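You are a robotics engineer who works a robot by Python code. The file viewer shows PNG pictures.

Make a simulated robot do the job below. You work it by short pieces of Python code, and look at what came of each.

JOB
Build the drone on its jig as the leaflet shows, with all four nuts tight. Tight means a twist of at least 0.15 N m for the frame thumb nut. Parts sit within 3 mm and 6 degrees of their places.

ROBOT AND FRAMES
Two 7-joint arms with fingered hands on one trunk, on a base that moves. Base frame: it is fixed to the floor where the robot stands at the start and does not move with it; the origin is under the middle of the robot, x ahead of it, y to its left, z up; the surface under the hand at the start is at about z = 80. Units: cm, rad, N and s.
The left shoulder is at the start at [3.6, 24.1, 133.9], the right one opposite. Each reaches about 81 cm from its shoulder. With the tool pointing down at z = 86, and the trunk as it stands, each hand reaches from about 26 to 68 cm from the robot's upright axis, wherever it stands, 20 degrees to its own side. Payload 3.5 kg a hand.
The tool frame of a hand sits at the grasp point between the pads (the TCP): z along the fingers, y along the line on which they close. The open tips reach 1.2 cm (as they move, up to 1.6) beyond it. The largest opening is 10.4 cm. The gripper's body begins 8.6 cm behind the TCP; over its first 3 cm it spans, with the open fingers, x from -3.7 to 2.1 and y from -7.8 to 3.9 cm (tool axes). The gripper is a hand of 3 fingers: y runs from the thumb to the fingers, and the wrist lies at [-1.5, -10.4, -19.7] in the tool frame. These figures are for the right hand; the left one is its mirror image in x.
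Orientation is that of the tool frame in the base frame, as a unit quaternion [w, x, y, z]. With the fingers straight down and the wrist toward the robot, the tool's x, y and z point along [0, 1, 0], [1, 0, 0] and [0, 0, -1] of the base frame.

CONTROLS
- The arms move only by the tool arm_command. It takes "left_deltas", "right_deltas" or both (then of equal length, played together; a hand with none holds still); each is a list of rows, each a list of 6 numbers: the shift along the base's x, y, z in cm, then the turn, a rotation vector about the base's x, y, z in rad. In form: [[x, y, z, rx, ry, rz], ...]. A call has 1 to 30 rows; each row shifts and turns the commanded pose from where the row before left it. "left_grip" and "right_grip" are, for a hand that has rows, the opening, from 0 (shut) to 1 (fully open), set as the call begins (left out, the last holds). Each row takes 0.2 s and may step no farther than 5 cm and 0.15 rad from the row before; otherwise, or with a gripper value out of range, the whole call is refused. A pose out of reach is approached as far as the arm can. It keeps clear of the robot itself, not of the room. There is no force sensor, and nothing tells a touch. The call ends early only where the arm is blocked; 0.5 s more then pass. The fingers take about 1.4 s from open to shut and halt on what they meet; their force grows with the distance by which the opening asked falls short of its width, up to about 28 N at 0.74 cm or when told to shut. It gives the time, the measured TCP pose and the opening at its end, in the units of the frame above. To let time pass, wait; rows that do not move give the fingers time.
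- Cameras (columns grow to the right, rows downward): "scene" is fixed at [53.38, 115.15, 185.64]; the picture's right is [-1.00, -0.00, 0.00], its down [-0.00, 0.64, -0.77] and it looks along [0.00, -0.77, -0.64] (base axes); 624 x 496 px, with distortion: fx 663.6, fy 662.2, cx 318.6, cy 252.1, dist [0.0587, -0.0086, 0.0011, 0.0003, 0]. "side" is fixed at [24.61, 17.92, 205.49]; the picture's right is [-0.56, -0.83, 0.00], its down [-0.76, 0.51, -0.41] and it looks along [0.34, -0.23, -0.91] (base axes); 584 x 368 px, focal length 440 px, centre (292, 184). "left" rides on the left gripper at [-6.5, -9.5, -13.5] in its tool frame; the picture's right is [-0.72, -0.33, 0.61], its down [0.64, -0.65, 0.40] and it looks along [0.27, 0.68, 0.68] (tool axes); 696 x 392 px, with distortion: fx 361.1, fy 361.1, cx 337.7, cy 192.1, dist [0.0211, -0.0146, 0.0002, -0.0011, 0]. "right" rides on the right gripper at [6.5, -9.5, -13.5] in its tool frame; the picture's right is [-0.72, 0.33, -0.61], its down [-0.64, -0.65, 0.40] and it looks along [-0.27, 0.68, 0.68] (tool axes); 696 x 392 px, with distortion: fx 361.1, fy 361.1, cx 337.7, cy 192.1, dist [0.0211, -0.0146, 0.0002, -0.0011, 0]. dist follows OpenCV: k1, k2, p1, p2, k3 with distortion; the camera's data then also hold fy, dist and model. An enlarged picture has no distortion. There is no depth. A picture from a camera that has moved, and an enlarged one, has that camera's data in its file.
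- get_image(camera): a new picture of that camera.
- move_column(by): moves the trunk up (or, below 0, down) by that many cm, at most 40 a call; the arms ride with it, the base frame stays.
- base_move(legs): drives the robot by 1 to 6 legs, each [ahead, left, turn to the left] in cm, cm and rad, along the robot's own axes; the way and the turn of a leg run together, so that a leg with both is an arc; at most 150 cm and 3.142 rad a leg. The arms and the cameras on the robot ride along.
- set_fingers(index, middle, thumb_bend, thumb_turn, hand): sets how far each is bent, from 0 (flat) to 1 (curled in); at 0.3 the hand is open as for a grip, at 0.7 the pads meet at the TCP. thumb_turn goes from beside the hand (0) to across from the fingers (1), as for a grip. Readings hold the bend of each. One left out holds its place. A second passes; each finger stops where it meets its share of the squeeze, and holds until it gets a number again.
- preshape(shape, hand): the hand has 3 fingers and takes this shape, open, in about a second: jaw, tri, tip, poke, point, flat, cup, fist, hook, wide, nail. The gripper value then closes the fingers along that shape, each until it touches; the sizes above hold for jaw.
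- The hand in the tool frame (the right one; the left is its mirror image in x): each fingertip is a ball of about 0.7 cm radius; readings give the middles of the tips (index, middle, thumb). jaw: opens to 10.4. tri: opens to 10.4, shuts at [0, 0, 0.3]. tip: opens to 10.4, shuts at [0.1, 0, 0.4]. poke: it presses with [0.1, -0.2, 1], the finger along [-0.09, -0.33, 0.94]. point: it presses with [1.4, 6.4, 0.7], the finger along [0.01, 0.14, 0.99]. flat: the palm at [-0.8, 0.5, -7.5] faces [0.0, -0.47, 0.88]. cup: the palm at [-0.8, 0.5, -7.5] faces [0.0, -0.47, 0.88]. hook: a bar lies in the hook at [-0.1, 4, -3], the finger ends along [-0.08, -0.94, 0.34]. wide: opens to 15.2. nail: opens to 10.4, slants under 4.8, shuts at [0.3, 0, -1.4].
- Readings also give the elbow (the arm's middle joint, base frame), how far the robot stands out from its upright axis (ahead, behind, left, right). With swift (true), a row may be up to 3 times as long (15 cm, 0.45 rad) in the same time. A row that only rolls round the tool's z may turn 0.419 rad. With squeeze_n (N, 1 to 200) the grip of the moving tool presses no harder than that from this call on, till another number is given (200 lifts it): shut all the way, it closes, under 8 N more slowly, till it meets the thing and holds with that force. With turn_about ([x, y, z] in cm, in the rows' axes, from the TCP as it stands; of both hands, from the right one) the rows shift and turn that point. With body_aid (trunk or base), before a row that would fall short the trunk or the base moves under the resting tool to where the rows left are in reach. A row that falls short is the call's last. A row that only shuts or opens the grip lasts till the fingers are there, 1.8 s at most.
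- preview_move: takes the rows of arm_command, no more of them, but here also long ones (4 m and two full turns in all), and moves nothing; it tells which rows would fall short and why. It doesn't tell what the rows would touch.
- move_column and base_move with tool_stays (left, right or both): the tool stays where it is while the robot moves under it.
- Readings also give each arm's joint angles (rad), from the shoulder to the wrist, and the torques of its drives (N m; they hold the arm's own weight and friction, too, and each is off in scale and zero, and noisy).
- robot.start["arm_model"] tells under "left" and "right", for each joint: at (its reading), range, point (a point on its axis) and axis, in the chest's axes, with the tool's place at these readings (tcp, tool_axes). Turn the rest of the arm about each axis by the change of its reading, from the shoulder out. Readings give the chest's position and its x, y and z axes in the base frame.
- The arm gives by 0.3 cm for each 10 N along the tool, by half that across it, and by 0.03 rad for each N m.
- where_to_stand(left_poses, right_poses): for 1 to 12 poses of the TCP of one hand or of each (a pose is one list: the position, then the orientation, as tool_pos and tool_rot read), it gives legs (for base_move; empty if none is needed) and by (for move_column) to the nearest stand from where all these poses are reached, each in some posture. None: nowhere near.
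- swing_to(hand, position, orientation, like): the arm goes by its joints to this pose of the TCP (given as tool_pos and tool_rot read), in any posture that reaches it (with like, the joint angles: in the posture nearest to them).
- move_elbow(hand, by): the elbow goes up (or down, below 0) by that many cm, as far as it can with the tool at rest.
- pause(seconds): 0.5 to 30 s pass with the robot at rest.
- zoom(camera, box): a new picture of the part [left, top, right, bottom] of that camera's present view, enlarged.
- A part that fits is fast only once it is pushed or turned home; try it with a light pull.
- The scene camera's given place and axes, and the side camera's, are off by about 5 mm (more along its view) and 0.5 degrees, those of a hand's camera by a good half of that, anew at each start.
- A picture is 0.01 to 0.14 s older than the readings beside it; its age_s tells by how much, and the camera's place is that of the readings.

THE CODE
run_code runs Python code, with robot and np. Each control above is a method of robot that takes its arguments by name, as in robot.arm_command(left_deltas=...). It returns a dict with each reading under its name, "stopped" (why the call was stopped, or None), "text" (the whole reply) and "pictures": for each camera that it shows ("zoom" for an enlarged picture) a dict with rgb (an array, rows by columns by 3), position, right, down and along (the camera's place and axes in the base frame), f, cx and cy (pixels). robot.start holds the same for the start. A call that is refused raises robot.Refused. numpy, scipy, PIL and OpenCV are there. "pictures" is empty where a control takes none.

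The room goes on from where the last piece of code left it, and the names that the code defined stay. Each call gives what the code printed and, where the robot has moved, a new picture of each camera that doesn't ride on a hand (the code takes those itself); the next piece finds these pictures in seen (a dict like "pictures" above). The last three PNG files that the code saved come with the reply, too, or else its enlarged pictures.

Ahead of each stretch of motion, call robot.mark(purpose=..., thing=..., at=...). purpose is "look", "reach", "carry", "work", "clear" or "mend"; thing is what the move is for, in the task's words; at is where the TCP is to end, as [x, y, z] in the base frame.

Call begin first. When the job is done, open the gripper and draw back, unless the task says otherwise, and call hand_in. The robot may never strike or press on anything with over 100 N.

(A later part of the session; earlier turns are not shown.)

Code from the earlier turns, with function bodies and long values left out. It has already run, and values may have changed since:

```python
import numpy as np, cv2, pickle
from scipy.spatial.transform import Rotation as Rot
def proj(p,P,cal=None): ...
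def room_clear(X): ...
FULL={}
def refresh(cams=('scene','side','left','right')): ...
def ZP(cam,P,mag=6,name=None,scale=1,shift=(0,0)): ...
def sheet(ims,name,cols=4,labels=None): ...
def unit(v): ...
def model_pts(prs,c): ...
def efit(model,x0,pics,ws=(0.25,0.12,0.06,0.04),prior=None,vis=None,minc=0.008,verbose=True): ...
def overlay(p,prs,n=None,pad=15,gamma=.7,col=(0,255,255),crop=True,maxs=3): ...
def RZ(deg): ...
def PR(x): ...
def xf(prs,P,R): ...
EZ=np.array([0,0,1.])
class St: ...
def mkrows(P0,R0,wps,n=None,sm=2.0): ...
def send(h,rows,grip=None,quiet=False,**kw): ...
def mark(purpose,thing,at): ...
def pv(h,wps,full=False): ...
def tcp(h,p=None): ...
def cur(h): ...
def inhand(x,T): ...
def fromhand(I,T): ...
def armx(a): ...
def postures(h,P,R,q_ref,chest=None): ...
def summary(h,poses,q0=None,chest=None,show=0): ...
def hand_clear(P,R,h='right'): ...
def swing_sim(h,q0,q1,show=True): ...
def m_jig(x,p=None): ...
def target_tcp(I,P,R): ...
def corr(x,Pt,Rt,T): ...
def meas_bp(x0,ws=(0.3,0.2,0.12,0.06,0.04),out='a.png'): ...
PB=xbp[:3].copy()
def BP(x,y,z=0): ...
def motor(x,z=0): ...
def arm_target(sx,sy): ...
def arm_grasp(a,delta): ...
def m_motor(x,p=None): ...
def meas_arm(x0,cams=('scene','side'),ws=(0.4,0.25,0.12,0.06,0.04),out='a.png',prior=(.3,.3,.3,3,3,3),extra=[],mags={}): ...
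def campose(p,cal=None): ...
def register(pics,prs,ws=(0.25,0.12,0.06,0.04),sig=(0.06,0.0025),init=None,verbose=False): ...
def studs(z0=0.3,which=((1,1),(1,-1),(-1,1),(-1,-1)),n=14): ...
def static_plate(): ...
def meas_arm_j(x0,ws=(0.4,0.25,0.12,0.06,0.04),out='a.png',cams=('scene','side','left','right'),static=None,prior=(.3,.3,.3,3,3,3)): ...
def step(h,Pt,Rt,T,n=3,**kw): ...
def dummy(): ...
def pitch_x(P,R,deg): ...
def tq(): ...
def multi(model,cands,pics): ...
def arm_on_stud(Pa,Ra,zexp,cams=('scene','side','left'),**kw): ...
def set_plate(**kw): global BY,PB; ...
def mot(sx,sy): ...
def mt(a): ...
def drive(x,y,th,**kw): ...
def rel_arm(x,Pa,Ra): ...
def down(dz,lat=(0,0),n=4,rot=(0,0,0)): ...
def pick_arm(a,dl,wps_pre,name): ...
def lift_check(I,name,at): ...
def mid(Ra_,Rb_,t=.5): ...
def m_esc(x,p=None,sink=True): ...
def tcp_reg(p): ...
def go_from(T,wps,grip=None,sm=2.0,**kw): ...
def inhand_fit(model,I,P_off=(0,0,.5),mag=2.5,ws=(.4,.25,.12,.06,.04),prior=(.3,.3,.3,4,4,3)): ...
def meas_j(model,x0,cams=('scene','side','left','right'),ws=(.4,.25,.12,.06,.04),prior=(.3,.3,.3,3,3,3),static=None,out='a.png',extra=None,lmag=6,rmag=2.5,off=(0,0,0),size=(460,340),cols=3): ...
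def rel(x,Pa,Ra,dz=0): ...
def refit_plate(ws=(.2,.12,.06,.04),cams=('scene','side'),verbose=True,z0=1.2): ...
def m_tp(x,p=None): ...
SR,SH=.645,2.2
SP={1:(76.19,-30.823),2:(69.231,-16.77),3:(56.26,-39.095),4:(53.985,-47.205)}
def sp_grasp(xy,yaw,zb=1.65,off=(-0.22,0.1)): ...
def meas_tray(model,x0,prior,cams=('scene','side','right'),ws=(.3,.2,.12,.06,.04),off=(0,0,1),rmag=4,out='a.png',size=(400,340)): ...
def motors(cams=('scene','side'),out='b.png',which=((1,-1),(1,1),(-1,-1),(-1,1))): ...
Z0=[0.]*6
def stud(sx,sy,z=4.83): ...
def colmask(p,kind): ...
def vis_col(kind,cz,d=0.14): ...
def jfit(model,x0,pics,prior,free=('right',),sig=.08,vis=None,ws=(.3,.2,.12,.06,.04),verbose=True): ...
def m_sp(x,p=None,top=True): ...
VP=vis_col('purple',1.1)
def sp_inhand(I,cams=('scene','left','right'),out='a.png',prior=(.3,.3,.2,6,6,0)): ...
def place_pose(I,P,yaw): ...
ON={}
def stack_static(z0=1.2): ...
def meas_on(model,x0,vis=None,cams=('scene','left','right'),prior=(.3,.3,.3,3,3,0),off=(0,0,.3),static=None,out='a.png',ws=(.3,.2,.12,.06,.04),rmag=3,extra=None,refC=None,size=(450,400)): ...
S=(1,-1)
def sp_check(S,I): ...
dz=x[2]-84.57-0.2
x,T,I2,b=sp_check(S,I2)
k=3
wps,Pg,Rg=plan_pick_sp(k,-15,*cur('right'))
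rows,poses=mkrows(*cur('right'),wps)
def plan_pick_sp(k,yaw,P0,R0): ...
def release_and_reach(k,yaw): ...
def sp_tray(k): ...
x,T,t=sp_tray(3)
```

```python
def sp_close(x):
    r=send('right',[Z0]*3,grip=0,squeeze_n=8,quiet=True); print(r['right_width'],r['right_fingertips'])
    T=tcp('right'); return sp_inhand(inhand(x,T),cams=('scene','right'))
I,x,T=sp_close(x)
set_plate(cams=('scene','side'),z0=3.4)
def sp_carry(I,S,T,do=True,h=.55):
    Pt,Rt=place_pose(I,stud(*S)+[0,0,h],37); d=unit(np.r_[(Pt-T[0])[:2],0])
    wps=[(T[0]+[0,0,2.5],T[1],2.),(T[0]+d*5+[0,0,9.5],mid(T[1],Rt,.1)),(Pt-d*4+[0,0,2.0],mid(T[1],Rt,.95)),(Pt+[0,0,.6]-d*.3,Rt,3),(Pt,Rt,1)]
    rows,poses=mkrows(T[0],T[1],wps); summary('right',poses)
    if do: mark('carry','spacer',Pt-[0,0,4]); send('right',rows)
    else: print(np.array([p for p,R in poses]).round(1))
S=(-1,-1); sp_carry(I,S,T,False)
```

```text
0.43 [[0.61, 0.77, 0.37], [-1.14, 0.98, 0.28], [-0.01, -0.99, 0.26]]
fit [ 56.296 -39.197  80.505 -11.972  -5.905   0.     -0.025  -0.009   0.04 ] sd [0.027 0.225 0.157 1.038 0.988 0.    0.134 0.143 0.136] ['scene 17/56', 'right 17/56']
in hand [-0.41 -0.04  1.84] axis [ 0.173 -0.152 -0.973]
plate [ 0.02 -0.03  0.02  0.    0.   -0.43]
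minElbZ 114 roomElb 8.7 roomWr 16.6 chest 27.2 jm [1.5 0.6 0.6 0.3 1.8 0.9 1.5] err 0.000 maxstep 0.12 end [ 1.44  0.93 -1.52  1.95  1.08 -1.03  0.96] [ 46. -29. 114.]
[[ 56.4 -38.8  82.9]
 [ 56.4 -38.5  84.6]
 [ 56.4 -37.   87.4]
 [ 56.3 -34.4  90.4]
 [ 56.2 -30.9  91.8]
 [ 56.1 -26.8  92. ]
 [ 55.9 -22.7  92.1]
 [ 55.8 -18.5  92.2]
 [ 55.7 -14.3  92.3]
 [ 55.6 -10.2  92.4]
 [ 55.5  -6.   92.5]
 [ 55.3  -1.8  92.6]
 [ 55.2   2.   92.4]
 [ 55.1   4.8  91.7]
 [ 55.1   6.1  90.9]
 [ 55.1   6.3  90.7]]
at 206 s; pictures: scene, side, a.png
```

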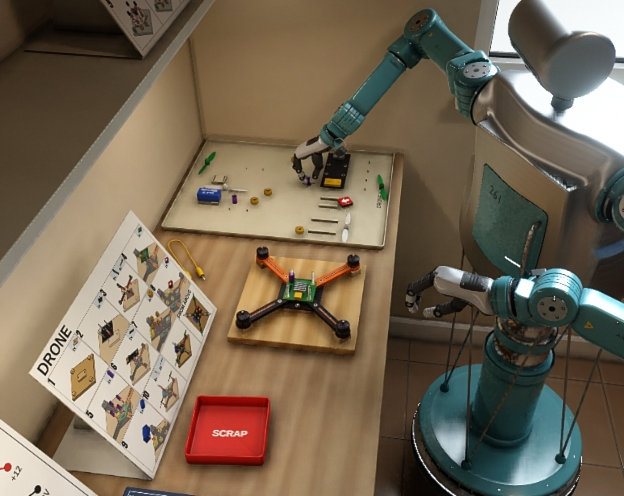

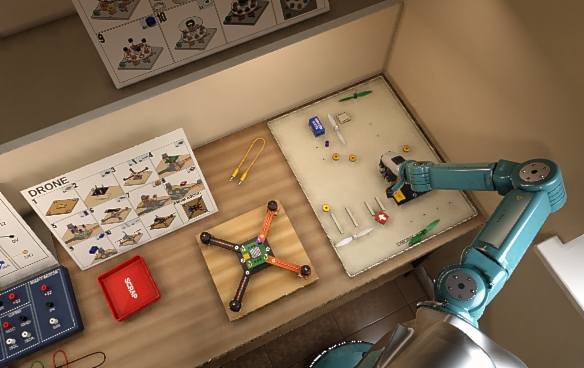

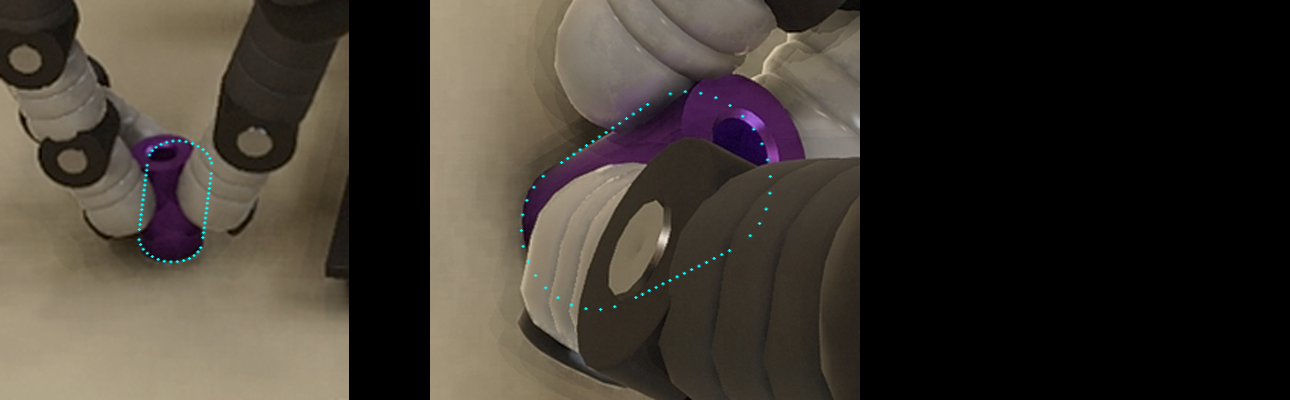

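```python
def m_sp2(x,p=None):
    P,R=PR(x); o=[('cyl',(0,0,.1),(0,0,SH-.1),SR,14),('near',(0,0,.02),EZ,SR-.005,14),('circ',(0,0,SH-.01),EZ,SR-.005,30),('circ',(0,0,SH),EZ,.345,14)]
    return xf(o,P,R)
def outside(model_hull,x,p,kind,C,rad):
    """share of coloured pixels near C that lie outside the outline"""
    X,_=model_pts(model_hull(x,p),campose(p)[1]); h=cv2.convexHull(proj(p,X).astype(np.float32)-.5).astype(np.int32)
    m=colmask(p,kind).astype(np.uint8); M=np.zeros_like(m); cv2.fillConvexPoly(M,h,1); M=cv2.dilate(M,np.ones((3,3),np.uint8))
    Nn=np.zeros_like(m); u=proj(p,C); cv2.circle(Nn,(int(u[0]),int(u[1])),int(rad*p['f']/np.linalg.norm(C-p['position'])),1,-1); m=m*Nn
    return float((m*(1-M)).sum()/max(m.sum(),1))
def sp_inhand(I,cams=('scene','right'),out='a.png',prior=(.4,.4,.25,8,8,0),starts=((0,0),(7,0),(-7,0),(0,7),(0,-7))):
    refresh(cams); T=tcp('right',FULL['right']); x0=fromhand(I,T)
    pics=[ZP(c,x0[:3]+[0,0,1.2],4 if c=='right' else 6) for c in cams]; cand=[]
    for s in starts:
        x1=x0.copy(); x1[3:5]+=s; x1[:3]+=PR(x0)[1]@[0,0,1.1]-PR(x1)[1]@[0,0,1.1]
        x,xs=jfit(m_sp2,x1,pics,prior,free=('right','left'),vis=VP,verbose=False)
        o=[outside(m_sp,xx,p,'purple',x0[:3]+[0,0,1.1],1.7) for p,xx in zip(pics,xs)]; cand.append((sum(o),x,xs)); print(x.round(2),np.round(o,3))
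    _,x,xs=min(cand,key=lambda c:c[0]); I=inhand(xs[-1],T); print('in hand',I[0].round(2),'axis',I[1][:,2].round(3))
    sheet([overlay(p,m_sp2(xx),(450,400),pad=60) for p,xx in zip(pics,xs)],out,3); return I,x,T
I,x,T=sp_inhand(inhand(np.r_[SP[3],80.3,0,0,0],tcp('right')))
```

```text
[ 56.27 -39.13  80.44   0.5    4.45   0.  ] [0.   0.03]
[ 56.27 -39.13  80.44   0.51   4.47   0.  ] [0.   0.03]
[ 56.29 -39.27  80.41  -7.16   0.52   0.  ] [0.004 0.295]
[ 56.27 -39.13  80.44   0.46   4.5    0.  ] [0.   0.03]
[ 56.29 -39.23  80.42  -6.1    1.57   0.  ] [0.002 0.287]
in hand [-0.37 -0.07  1.91] axis [ 0.01   0.077 -0.997]
at 206 s; pictures: a.png
```

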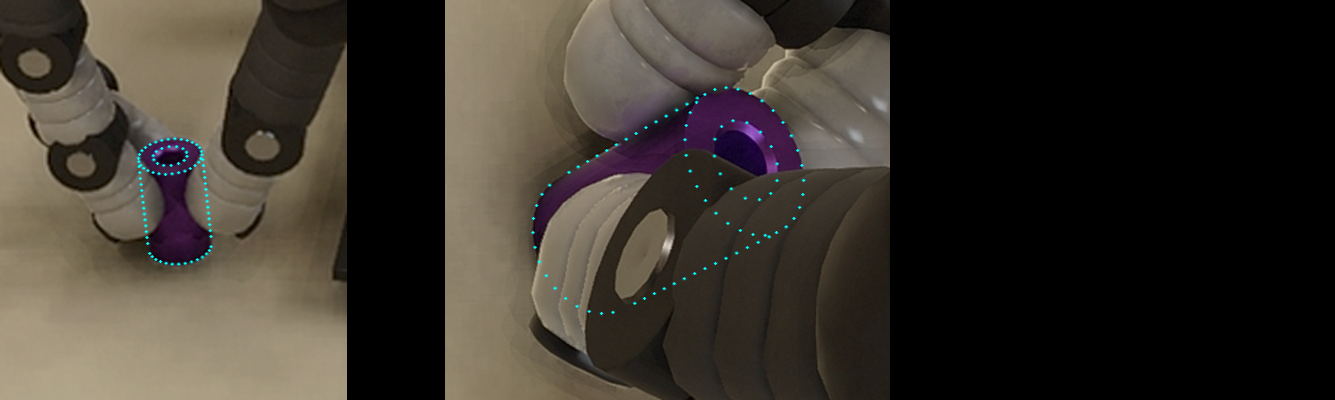

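```python
def sp_check(S,I):
    x,T=meas_on(m_sp2,fromhand(I,tcp('right')),VP,extra=studs(3.0,(S,)))
    I=inhand(x,T); b=x[:3]-stud(*S); print('off',b.round(3),'tilt',x[3:5].round(1),'inhand',I[0].round(2),I[1][:,2].round(3)); return x,T,I,b
sp_carry(I,S,T)
x,T,I,b=sp_check(S,I)
```

```text
minElbZ 114 roomElb 8.6 roomWr 16.6 chest 22.1 jm [1.5 0.6 0.6 0.1 2.1 0.9 1.5] err 0.000 maxstep 0.13 end [ 1.43  0.94 -1.62  2.16  0.61 -1.11  1.24] [ 46. -30. 114.]
r t=209.4 [54.49  6.49 90.8 ] tilt/yaw [ 2.87 -3.49 36.72] w 0.2 q [ 1.46  0.93 -1.65  2.16  0.6  -1.11  1.26] elb [ 46. -29. 115.] clr 29 
fit [54.468  6.184 88.944  2.515  5.859 51.511] sd [0.042 0.016 0.017 0.883 1.153 0.   ] ['scene 2/86', 'left 11/86', 'right 7/86']
off [-0.421  0.129  0.654] tilt [2.5 5.9] inhand [-0.16 -0.28  1.93] [-0.088  0.134 -0.987]
at 209 s; pictures: scene, side, a.png
```

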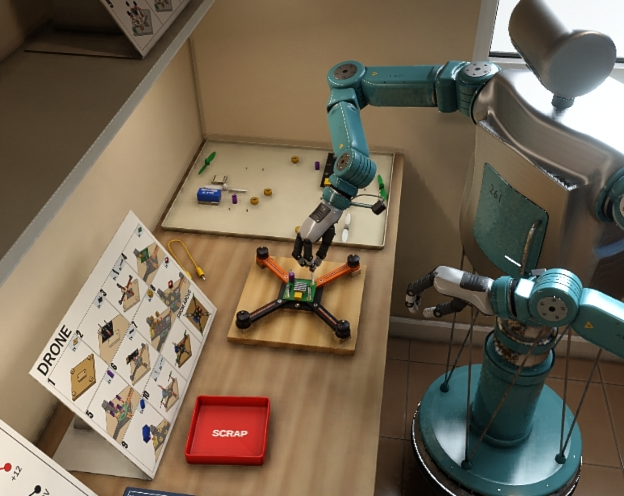

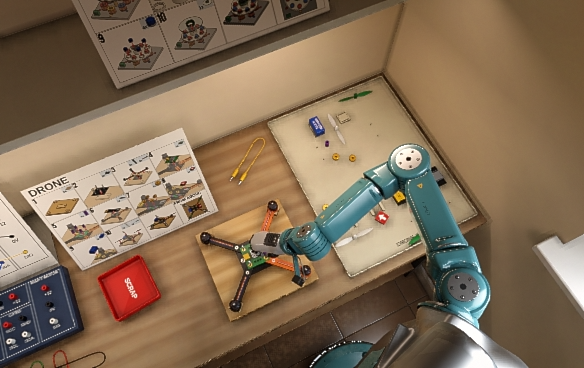

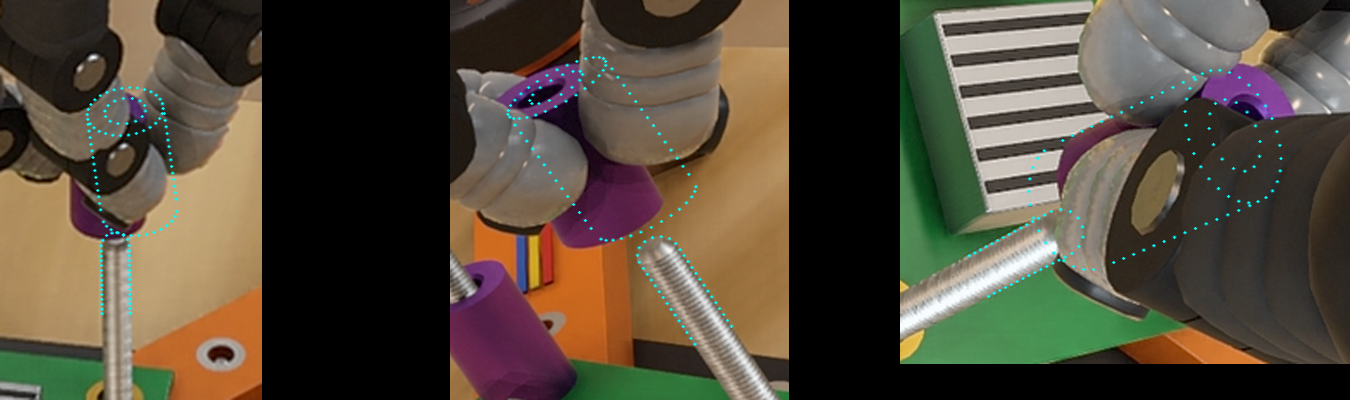

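```python
print(St.r['right_fingertips'],St.r['right_bend'])
pics=meas_on.pics; cand=[]
for dx in (0.2,0.5):
  for s in((0,0),(0,-6),(6,0),(-6,0)):
    x1=np.r_[stud(*S)+[dx-.2,0,.6],s,0]
    xx=efit(m_sp2,x1,pics,ws=(.3,.2,.12,.06,.04),prior=[.4,.4,.3,8,8,0],vis=VP,verbose=False)
    o=[outside(m_sp,xx,p,'purple',x1[:3]+[0,0,1.1],1.5) for p in pics]; cand.append((sum(o),xx)); print(xx.round(2),np.round(o,3))
x=min(cand,key=lambda c:c[0])[1]; I=inhand(x,T); b=x[:3]-stud(*S); print('off',b.round(3),'tilt',x[3:5].round(1),'inhand',I[0].round(2),I[1][:,2].round(3))
sheet([overlay(p,m_sp2(x),(450,400),pad=60) for p in pics],'a.png',3)
```

```text
[[0.62, 0.72, 0.27], [-1.24, 0.96, 0.45], [0.06, -0.93, 0.32]] [0.71, 0.68, 0.7, 1.0]
[55.    6.24 88.88  3.49 -0.23  0.  ] [0.    0.002 0.001]
[55.    6.24 88.88  3.56 -0.38  0.  ] [0.    0.001 0.002]
[55.02  6.3  88.82 12.97 -3.37  0.  ] [0.    0.011 0.507]
[55.01  6.22 88.93 -3.22 -4.93  0.  ] [0.    0.013 0.043]
[55.    6.24 88.88  3.48 -0.27  0.  ] [0.    0.005 0.   ]
[55.    6.24 88.88  3.55 -0.24  0.  ] [0.    0.005 0.001]
[55.    6.24 88.88  3.55 -0.25  0.  ] [0.    0.005 0.   ]
[54.98  6.21 88.92 -6.67  1.24  0.  ] [0.103 0.063 0.003]
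off [0.113 0.184 0.59 ] tilt [ 3.6 -0.4] inhand [-0.43  0.17  2.03] [-0.038  0.037 -0.999]
at 209 s; pictures: a.png
```

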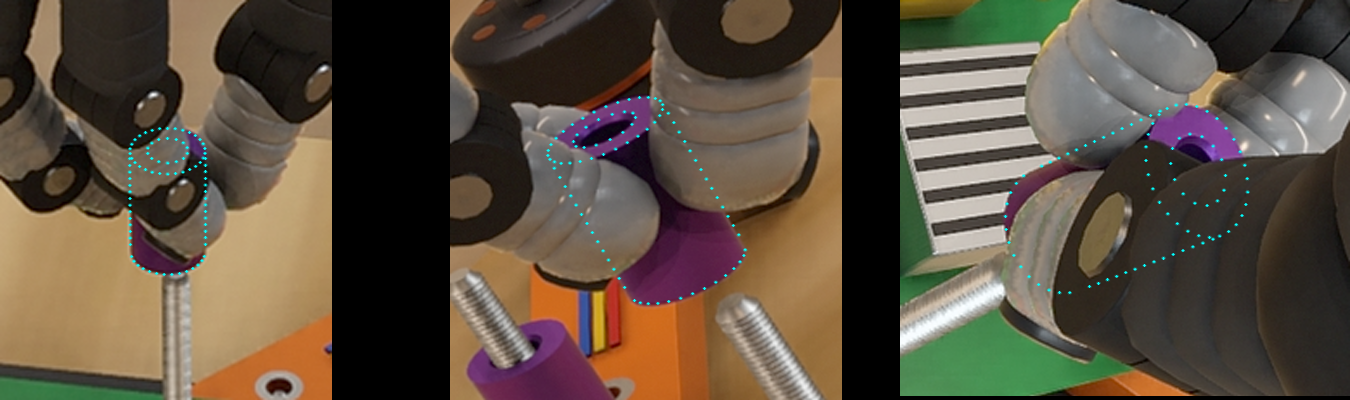

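```python
def seat_first(x,T,Ptgt,dz,n=5,k=1.0,Rt=None):
    """centre and straighten in the first rows, then down"""
    R_=PR(x)[1]
    if Rt is None: Rt=RZ(x[5])
    Pt,Rtt=corr(x,np.r_[Ptgt[:2],x[2]],Rt,T); d=Pt-T[0]; rot=Rot.from_matrix(Rtt@T[1].T).as_rotvec()
    print('shift',d.round(3),'rot',np.degrees(rot).round(1))
    return down(dz-d[2],d[:2]*k,n,rot)
r=seat_first(x,T,stud(*S),b[2]+.45,6,k=.9); print(r['right_fingertips'])
x,T,I,b=sp_check(S,I)
```

```text
shift [-0.099 -0.059 -0.009] rot [-3.6  0.4 -0. ]
r t=211.0 [54.4   6.37 89.71] tilt/yaw [-0.52 -3.07 36.77] w 0.17 q [ 1.48  0.89 -1.69  2.13  0.62 -1.15  1.25] elb [ 47. -28. 115.] clr 29 
[[0.65, 0.56, 0.34], [-1.05, 0.98, 0.36], [0.06, -0.93, 0.32]]
fit [54.887  5.996 87.666 -0.096  1.194  0.033] sd [0.014 0.012 0.009 0.397 0.481 0.   ] ['scene 14/86', 'left 36/86', 'right 14/86']
off [-0.002 -0.06  -0.624] tilt [-0.1  1.2] inhand [-0.46  0.17  2.1 ] [-0.048  0.053 -0.997]
at 211 s; pictures: scene, side, a.png
```

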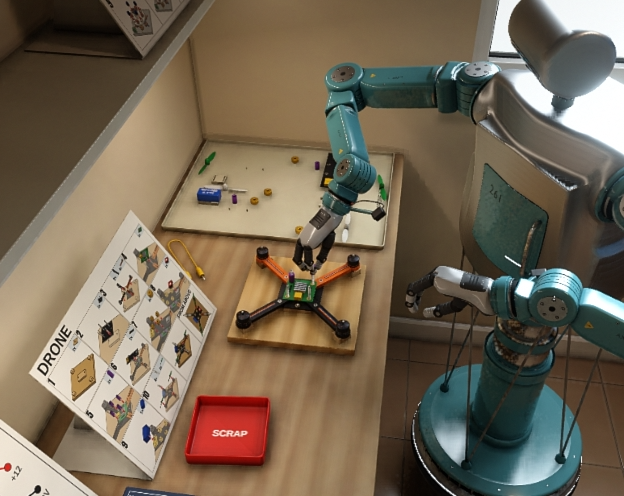

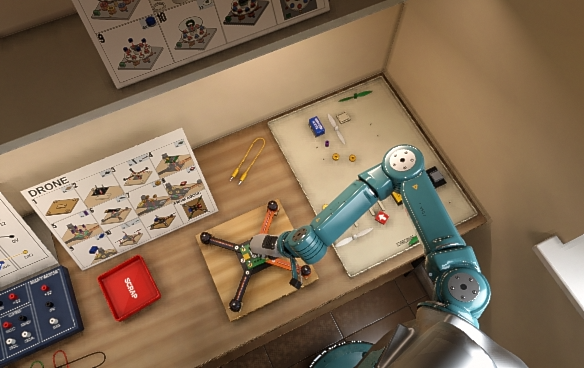

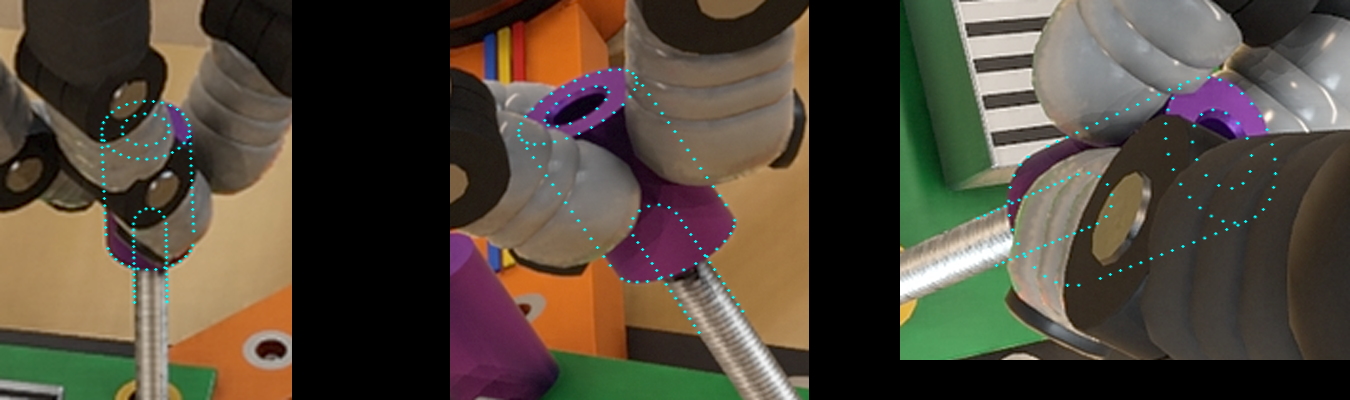

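```python
def plan_pick_sp(k,yaw,P0,R0):
    Pg,Rg=sp_grasp(SP[k],yaw,1.58,(-0.03,0.03)); d=unit(np.r_[(Pg-P0)[:2],0]); up=np.r_[P0[:2],91.5]
    return [(up,R0,2.5),(up+d*5+[0,0,.8],mid(R0,Rg,.1)),(Pg+[0,0,7.5]-d*4,mid(R0,Rg,.95)),(Pg+[0,0,3.5],Rg,3.5),(Pg,Rg,1.5)],Pg,Rg
r=down(x[2]-84.57-.3,(0,.04),4); ON[S]=3.4
wps,Pg,Rg=plan_pick_sp(4,-60,*cur('right')); rows,poses=mkrows(*cur('right'),wps); s=summary('right',poses)
assert room_clear(s[:,7:10]).min()>8
Pg,Rg=release_and_reach(4,-60)
x,T,t=sp_tray(4)
```

```text
r t=212.1 [54.64  6.4  86.95] tilt/yaw [-0.57 -2.92 36.77] w 0.22 q [ 1.41  0.87 -1.7   2.08  0.55 -1.11  1.27] elb [ 47. -28. 113.] clr 27 
minElbZ 113 roomElb 8.8 roomWr 16.0 chest 20.9 jm [1.5 0.7 0.6 0.1 2.1 0.7 1. ] err 0.000 maxstep 0.10 end [ 1.35  1.8  -1.94  1.83  0.66 -1.02  2.02] [ 28. -46. 120.]
r t=218.2 [ 53.77 -47.06  82.38] tilt/yaw [  0.08   0.14 -59.98] w 2.23 q [ 1.31  1.81 -1.89  1.85  0.66 -1.01  2.03] elb [ 28. -46. 121.] clr 10 
scene [ 54.  -47.2] in tool [0.11 0.   0.31]
right [ 54.07 -47.21] in tool [0.16 0.04 0.31]
at 218 s; pictures: scene, side, a.png
```

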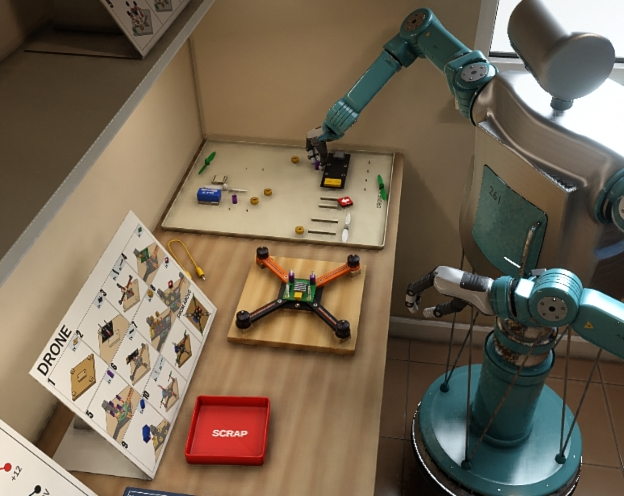

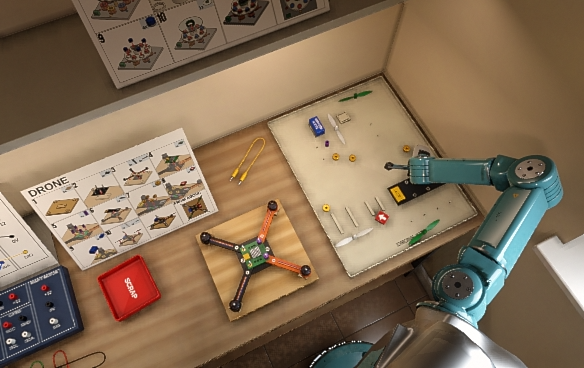

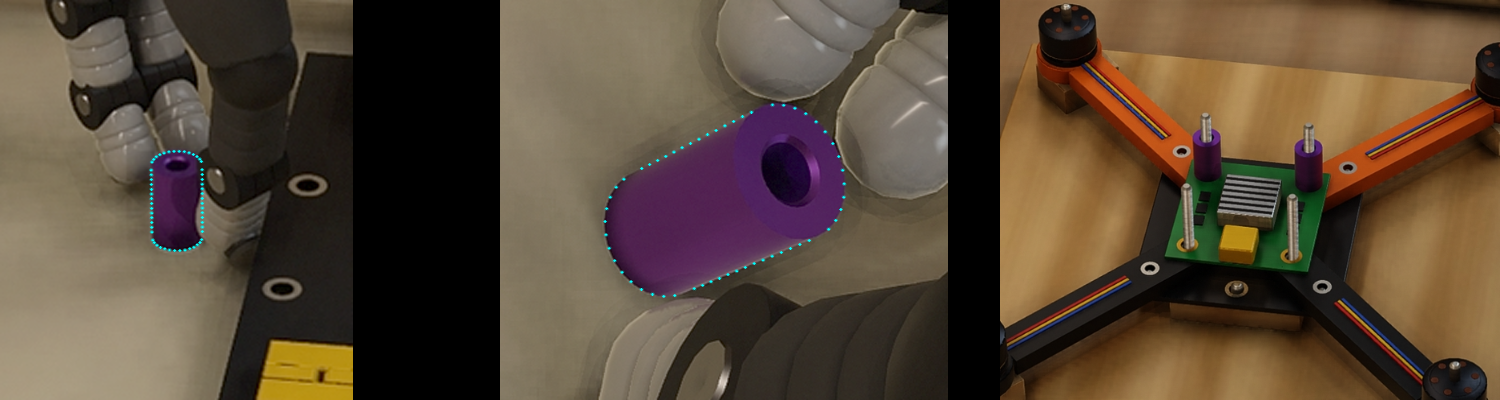

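```python
d=T[1]@np.array([0.17,0,0]); r=send('right',[[float(d[0]),float(d[1]),0,0,0,0]])
x,T,t=sp_tray(4)
I,x,T=sp_close(x)
set_plate(cams=('scene','side'),z0=3.4)
S=(1,1); sp_carry(I,S,T,False)
```

```text
r t=218.8 [ 53.98 -47.01  82.29] tilt/yaw [  0.16   0.28 -59.98] w 2.23 q [ 1.31  1.81 -1.89  1.85  0.67 -1.02  2.03] elb [ 28. -46. 120.] clr 10 
scene [ 53.99 -47.21] in tool [-0.1   0.24  0.22]
right [ 53.92 -46.99] in tool [-0.05  0.01  0.22]
0.17 [[0.62, 1.11, 0.35], [-1.04, 0.91, 0.37], [-0.03, -0.77, 0.31]]
[ 53.93 -47.21  80.42 -11.65   0.29  -0.  ] [0.053 0.264]
[ 53.93 -47.18  80.56 -11.91   0.14  -0.  ] [0.019 0.265]
[ 53.94 -47.22  80.54 -11.81   0.23  -0.  ] [0.019 0.264]
[ 53.97 -47.17  80.65 -12.25   0.03  -0.  ] [0.    0.265]
[ 53.93 -47.3   80.06 -10.7    0.17  -0.  ] [0.141 0.269]
in hand [-0.1   0.09  1.6 ] axis [ 0.107 -0.186 -0.977]
plate [ 0.05 -0.05  0.02  0.    0.   -0.04]
minElbZ 114 roomElb 8.9 roomWr 16.4 chest 28.3 jm [1.5 0.6 0.7 0.3 1.7 0.7 1. ] err 0.000 maxstep 0.12 end [ 1.47  0.71 -1.49  1.62  1.15 -1.09  0.79] [ 48. -23. 114.]
[[ 53.9 -47.   82.7]
 [ 54.  -46.6  84.3]
 [ 54.2 -45.1  87.2]
 [ 54.5 -42.6  90.1]
 [ 54.9 -39.2  91.6]
 [ 55.3 -35.1  91.8]
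 [ 55.8 -31.   91.8]
 [ 56.3 -26.8  91.9]
 [ 56.8 -22.7  92. ]
 [ 57.2 -18.6  92. ]
 [ 57.7 -14.5  92.1]
 [ 58.2 -10.3  92.2]
 [ 58.7  -6.2  92.2]
 [ 59.2  -2.1  92.3]
 [ 59.7   2.1  92.4]
 [ 60.1   5.8  92.1]
 [ 60.4   8.7  91.4]
 [ 60.6   9.9  90.7]
 [ 60.6  10.1  90.4]]
at 221 s; pictures: scene, side, a.png
```

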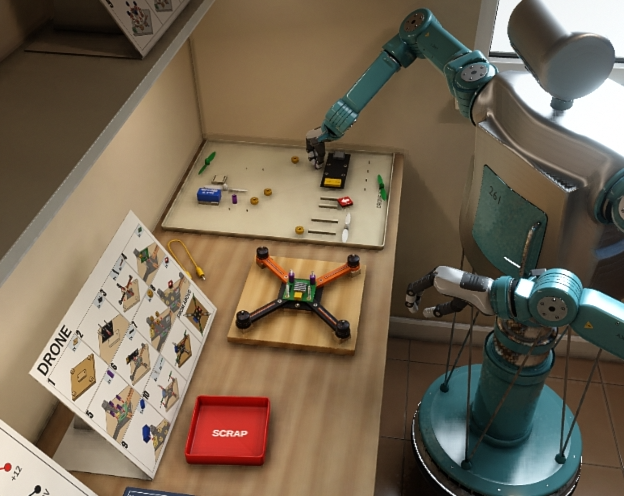

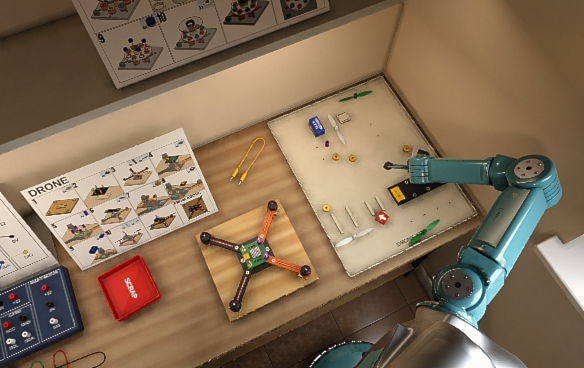

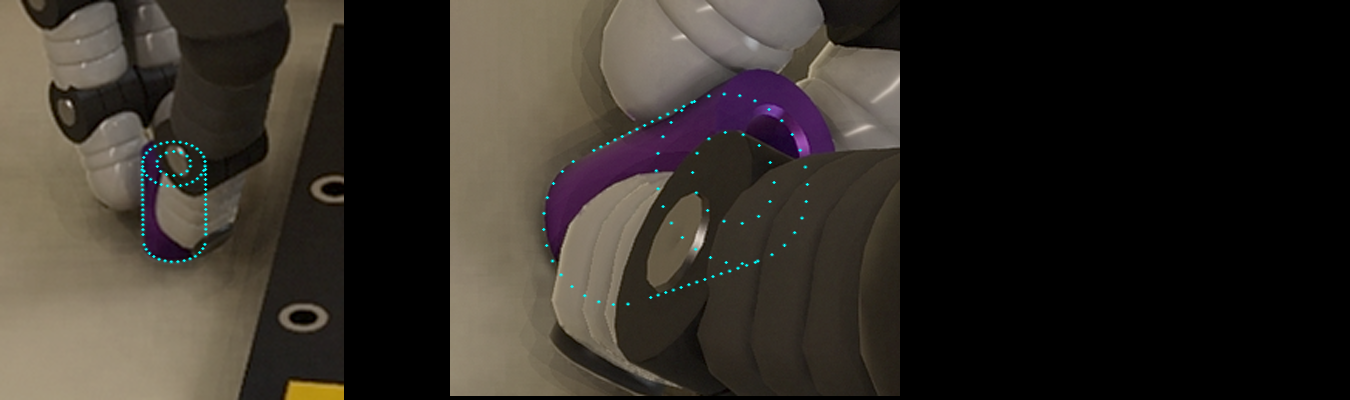

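```python
def Ifrom(p,ax,ay):
    a=unit([ax,ay,-1.]); x=unit(np.cross([0,1.,0],a)); return np.array(p,float),np.c_[x,np.cross(a,x),a]
def sp_inhand(I=None,cams=('scene','right'),out='a.png',prior=(.3,.3,.2,6,6,0)):
    refresh(cams); T=tcp('right',FULL['right']); x0=fromhand(Ifrom((-.1,.1,1.9),0,.05),T)
    pics=[ZP(c,x0[:3]+[0,0,1.2],4 if c=='right' else 6) for c in cams]; cand=[]
    for px,py,ay in((-.1,0,.07),(-.1,.2,.07),(-.35,.1,.07),(-.1,.15,.14),(.1,.2,.07)):
        x1=fromhand(Ifrom((px,py,1.9),0,ay),T)
        x,xs=jfit(m_sp2,x1,pics,prior,free=('right','left'),vis=VP,verbose=False,ws=(.2,.12,.06,.04))
        o=[outside(m_sp,xx,p,'purple',x0[:3]+[0,0,1.1],1.7) for p,xx in zip(pics,xs)]; cand.append((sum(o),x,xs)); print(x.round(2),np.round(o,3))
    _,x,xs=min(cand,key=lambda c:c[0]); I=inhand(xs[-1],T); print('in hand',I[0].round(2),'axis',I[1][:,2].round(3))
    sheet([overlay(p,m_sp2(xx),(450,400),pad=60) for p,xx in zip(pics,xs)],out,3); return I,x,T
I,x,T=sp_inhand()
```

```text
[  53.93  -47.18   80.39   -8.      0.64 -149.71] [0.046 0.188]
[  53.93  -47.19   80.47    4.82    1.04 -149.71] [0.    0.001]
[  53.81  -47.43   80.37   -1.74    5.04 -149.71] [0.    0.123]
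[  53.93  -47.19   80.47    4.81    1.03 -149.71] [0.    0.001]
[  54.02  -47.23   80.47   -2.2     6.85 -149.71] [0.    0.059]
in hand [-0.12  0.1   1.76] axis [-0.027  0.079 -0.997]
at 221 s; pictures: a.png
```

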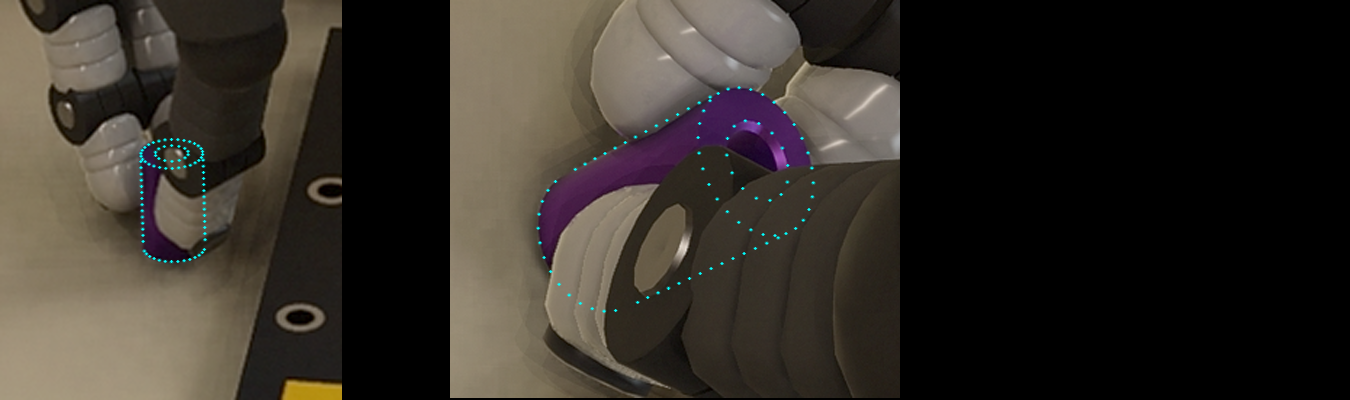

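```python
def sp_check(S,I,multi=True):
    x,T=meas_on(m_sp2,fromhand(I,tcp('right')),VP,out=None); pics=meas_on.pics; C=x[:3]+[0,0,1.1]
    sc=lambda xx:sum(outside(m_sp,xx,p,'purple',C,1.3) for p in pics); cand=[(sc(x),x)]
    if cand[0][0]>.03:
        for d in((0,0,0),(0,.25,0),(-.25,0,0),(-.25,.25,0),(.2,0,0)):
            xx=efit(m_sp2,fromhand((I[0]+d,I[1]),T),pics,ws=(.2,.12,.06,.04),prior=[.3,.3,.3,6,6,0],vis=VP,verbose=False); cand.append((sc(xx),xx))
        print([round(c[0],3) for c in cand]); x=min(cand,key=lambda c:c[0])[1]
    sheet([overlay(p,m_sp2(x)+studs(3.0,(S,)),(450,400),pad=40) for p in pics],'a.png',3)
    I=inhand(x,T); b=x[:3]-stud(*S); print('off',b.round(3),'tilt',x[3:5].round(1),'inhand',I[0].round(2),I[1][:,2].round(3)); return x,T,I,b
sp_carry(I,S,T,h=.65); print(St.r['right_fingertips'])
x,T,I,b=sp_check(S,I)
```

```text
minElbZ 114 roomElb 8.8 roomWr 16.4 chest 24.0 jm [1.5 0.6 0.7 0.2 2.1 0.7 1. ] err 0.000 maxstep 0.11 end [ 1.45  0.79 -1.58  1.89  0.69 -1.07  1.11] [ 48. -25. 114.]
r t=224.7 [59.92 10.12 90.85] tilt/yaw [ 1.52 -4.36 36.36] w 0.34 q [ 1.5   0.78 -1.66  1.88  0.69 -1.04  1.16] elb [ 48. -25. 115.] clr 29 
[[0.62, 1.11, 0.35], [-1.04, 0.91, 0.37], [-0.03, -0.77, 0.31]]
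fit [ 60.346  10.025  88.951  -0.028   1.355 -53.534] sd [0.012 0.009 0.008 0.325 0.42  0.   ] ['scene 25/86', 'left 53/86', 'right 34/86']
[0.24, 0.236, 0.285, 0.414, 0.562, 0.158]
off [-0.219  0.078  0.769] tilt [0.1 1.2] inhand [0.01 0.11 1.75] [-0.034  0.096 -0.995]
at 225 s; pictures: scene, side, a.png
```

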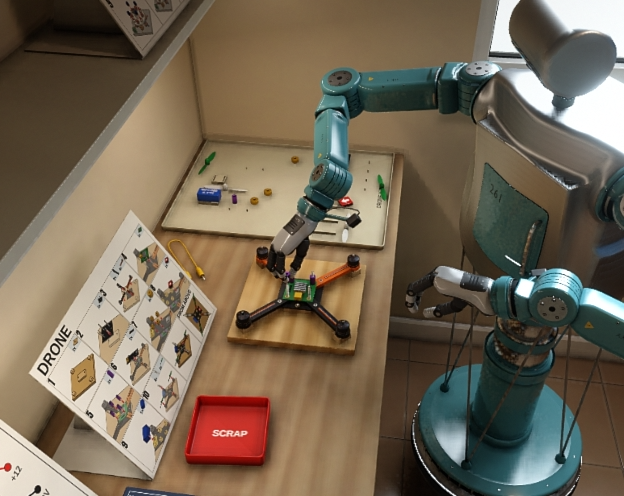

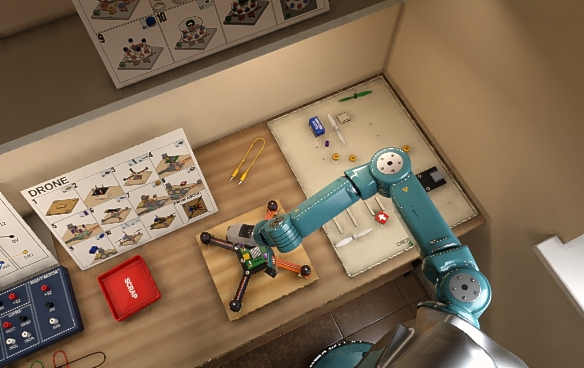

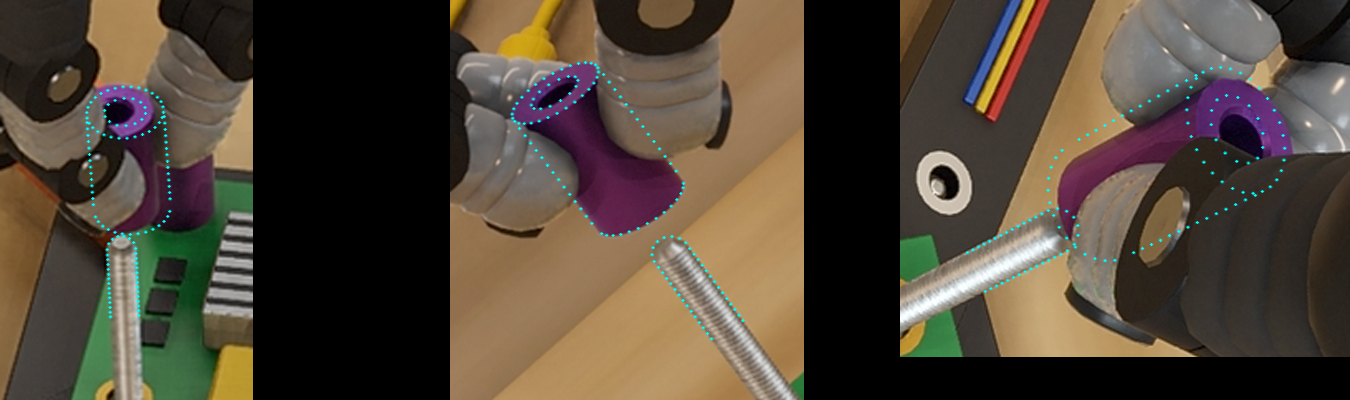

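```python
def sp_check(S,I,multi=True):
    x,T=meas_on(m_sp2,fromhand(I,tcp('right')),VP,out=None); pics=meas_on.pics; C=x[:3]+[0,0,1.1]
    sc=lambda xx:sum(outside(m_sp,xx,p,'purple',C,1.2) for p in pics[1:]); cand=[(sc(x),x)]
    if cand[0][0]>.06:
        for d in((0,0,0),(0,.25,0),(-.25,0,0),(-.25,.25,0),(.2,0,0)):
            xx=efit(m_sp2,fromhand((I[0]+d,I[1]),T),pics,ws=(.2,.12,.06,.04),prior=[.3,.3,.3,6,6,0],vis=VP,verbose=False); cand.append((sc(xx),xx))
        print([round(c[0],3) for c in cand]); x=min(cand,key=lambda c:c[0])[1]
    sheet([overlay(p,m_sp2(x)+studs(3.0,(S,)),(450,400),pad=40) for p in pics],'a.png',3)
    I=inhand(x,T); b=x[:3]-stud(*S); print('off',b.round(3),'tilt',x[3:5].round(1),'inhand',I[0].round(2),I[1][:,2].round(3)); return x,T,I,b
x,T,I,b=sp_check(S,inhand(np.r_[60.346,10.025,88.951,0,1.3,0],T))
```

```text
fit [60.348 10.022 88.949 -0.112  1.361  0.073] sd [0.012 0.009 0.007 0.301 0.39  0.   ] ['scene 36/86', 'left 52/86', 'right 40/86']
off [-0.035 -0.049  0.659] tilt [-0.1  1.4] inhand [-0.19  0.17  1.86] [-0.031  0.099 -0.995]
at 225 s; pictures: a.png
```

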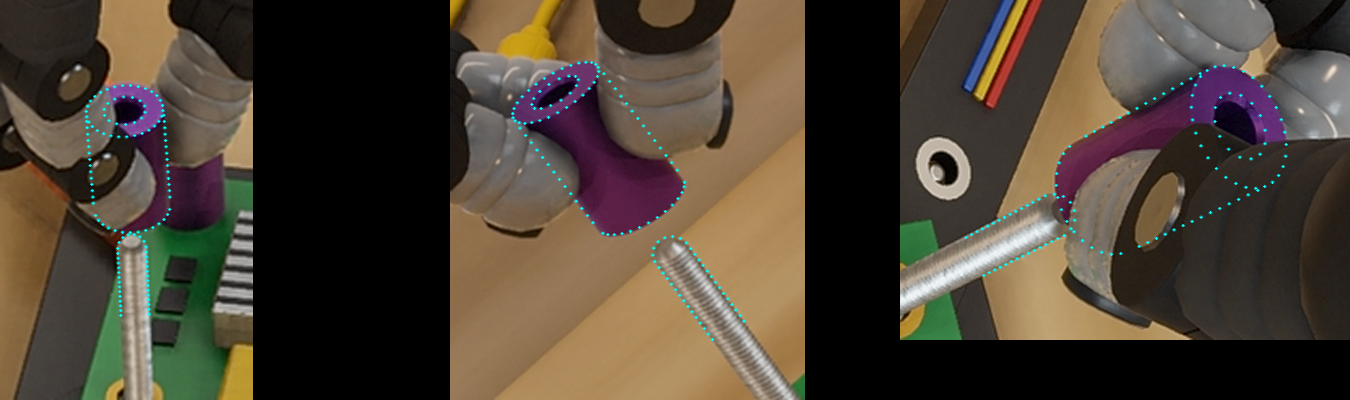

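```python
r=seat_first(x,T,stud(*S)+[0,.04,0],b[2]+.45,5)
x,T,I,b=sp_check(S,I)
```

```text
shift [-0.008  0.085 -0.01 ] rot [ 0.1 -1.4 -0. ]
r t=226.0 [60.02 10.   89.79] tilt/yaw [ 1.62 -5.69 36.46] w 0.34 q [ 1.47  0.78 -1.66  1.88  0.62 -1.04  1.19] elb [ 47. -25. 114.] clr 28 
fit [60.417 10.044 87.898 -0.038 -0.017  0.211] sd [0.012 0.009 0.008 0.299 0.404 0.   ] ['scene 29/86', 'left 55/86', 'right 38/86']
off [ 0.034 -0.027 -0.392] tilt [-0. -0.] inhand [-0.2   0.18  1.88] [-0.033  0.1   -0.994]
at 226 s; pictures: scene, side, a.png
```

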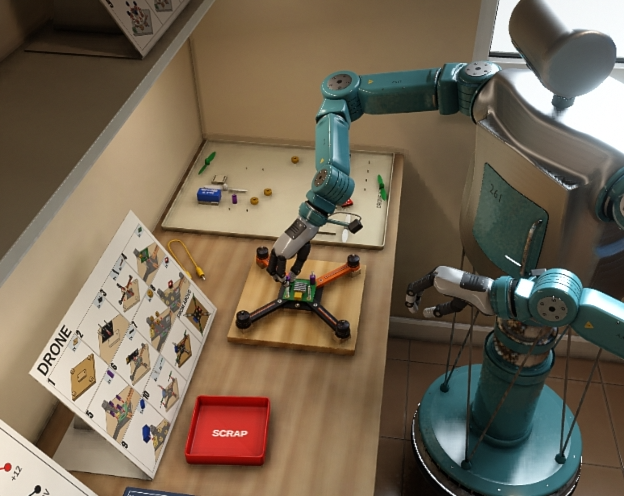

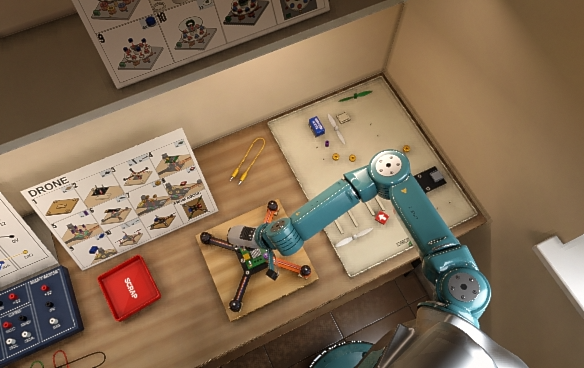

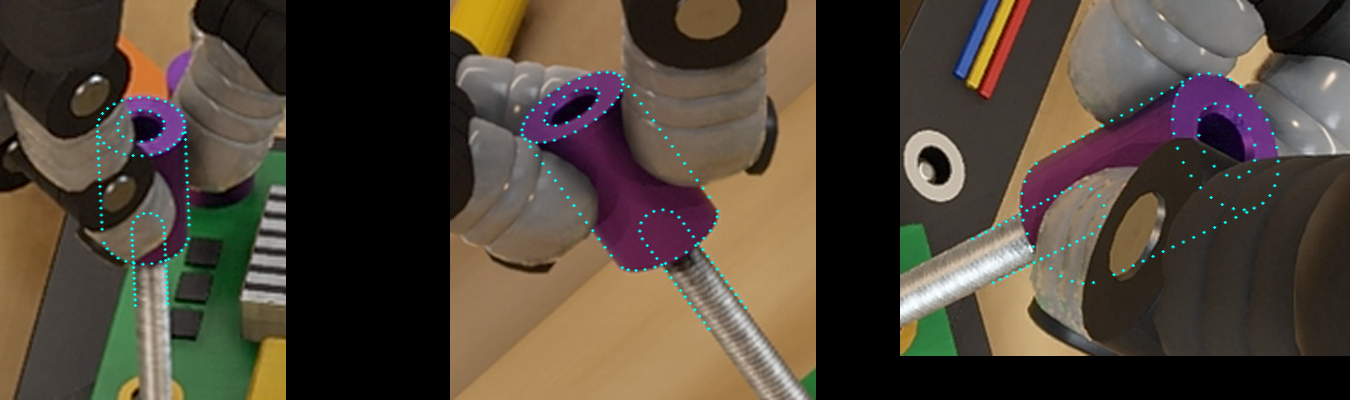

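```python
r=down(x[2]-84.57-.4,(0,.04),4); ON[S]=3.4
wps,Pg,Rg=plan_pick_sp(1,-68,*cur('right')); rows,poses=mkrows(*cur('right'),wps); s=summary('right',poses)
assert room_clear(s[:,7:10]).min()>8 and pv('right',[(Pg,Rg)])
Pg,Rg=release_and_reach(1,-68)
x,T,t=sp_tray(1)
```

```text
r t=227.2 [59.99 10.14 87.01] tilt/yaw [ 1.62 -5.69 36.46] w 0.23 q [ 1.4   0.75 -1.67  1.84  0.55 -1.    1.21] elb [ 47. -25. 113.] clr 27 
minElbZ 112 roomElb 24.7 roomWr 16.0 chest 26.1 jm [1.5 1.2 0.9 0.6 2.  0.5 1.2] err 0.000 maxstep 0.15 end [ 1.3   0.9  -1.52  0.87  0.88 -1.29  1.8 ] [ 46. -29. 112.]
every row is in reach
r t=233.5 [ 76.56 -30.82  82.39] tilt/yaw [  0.29   0.29 -67.99] w 2.29 q [ 1.3   0.88 -1.5   0.83  0.88 -1.29  1.77] elb [ 46. -29. 112.] clr 26 
scene [ 76.19 -30.82] in tool [-0.4  -0.24  0.43]
right [ 76.2  -30.82] in tool [-0.39 -0.24  0.43]
at 234 s; pictures: scene, side, a.png
```

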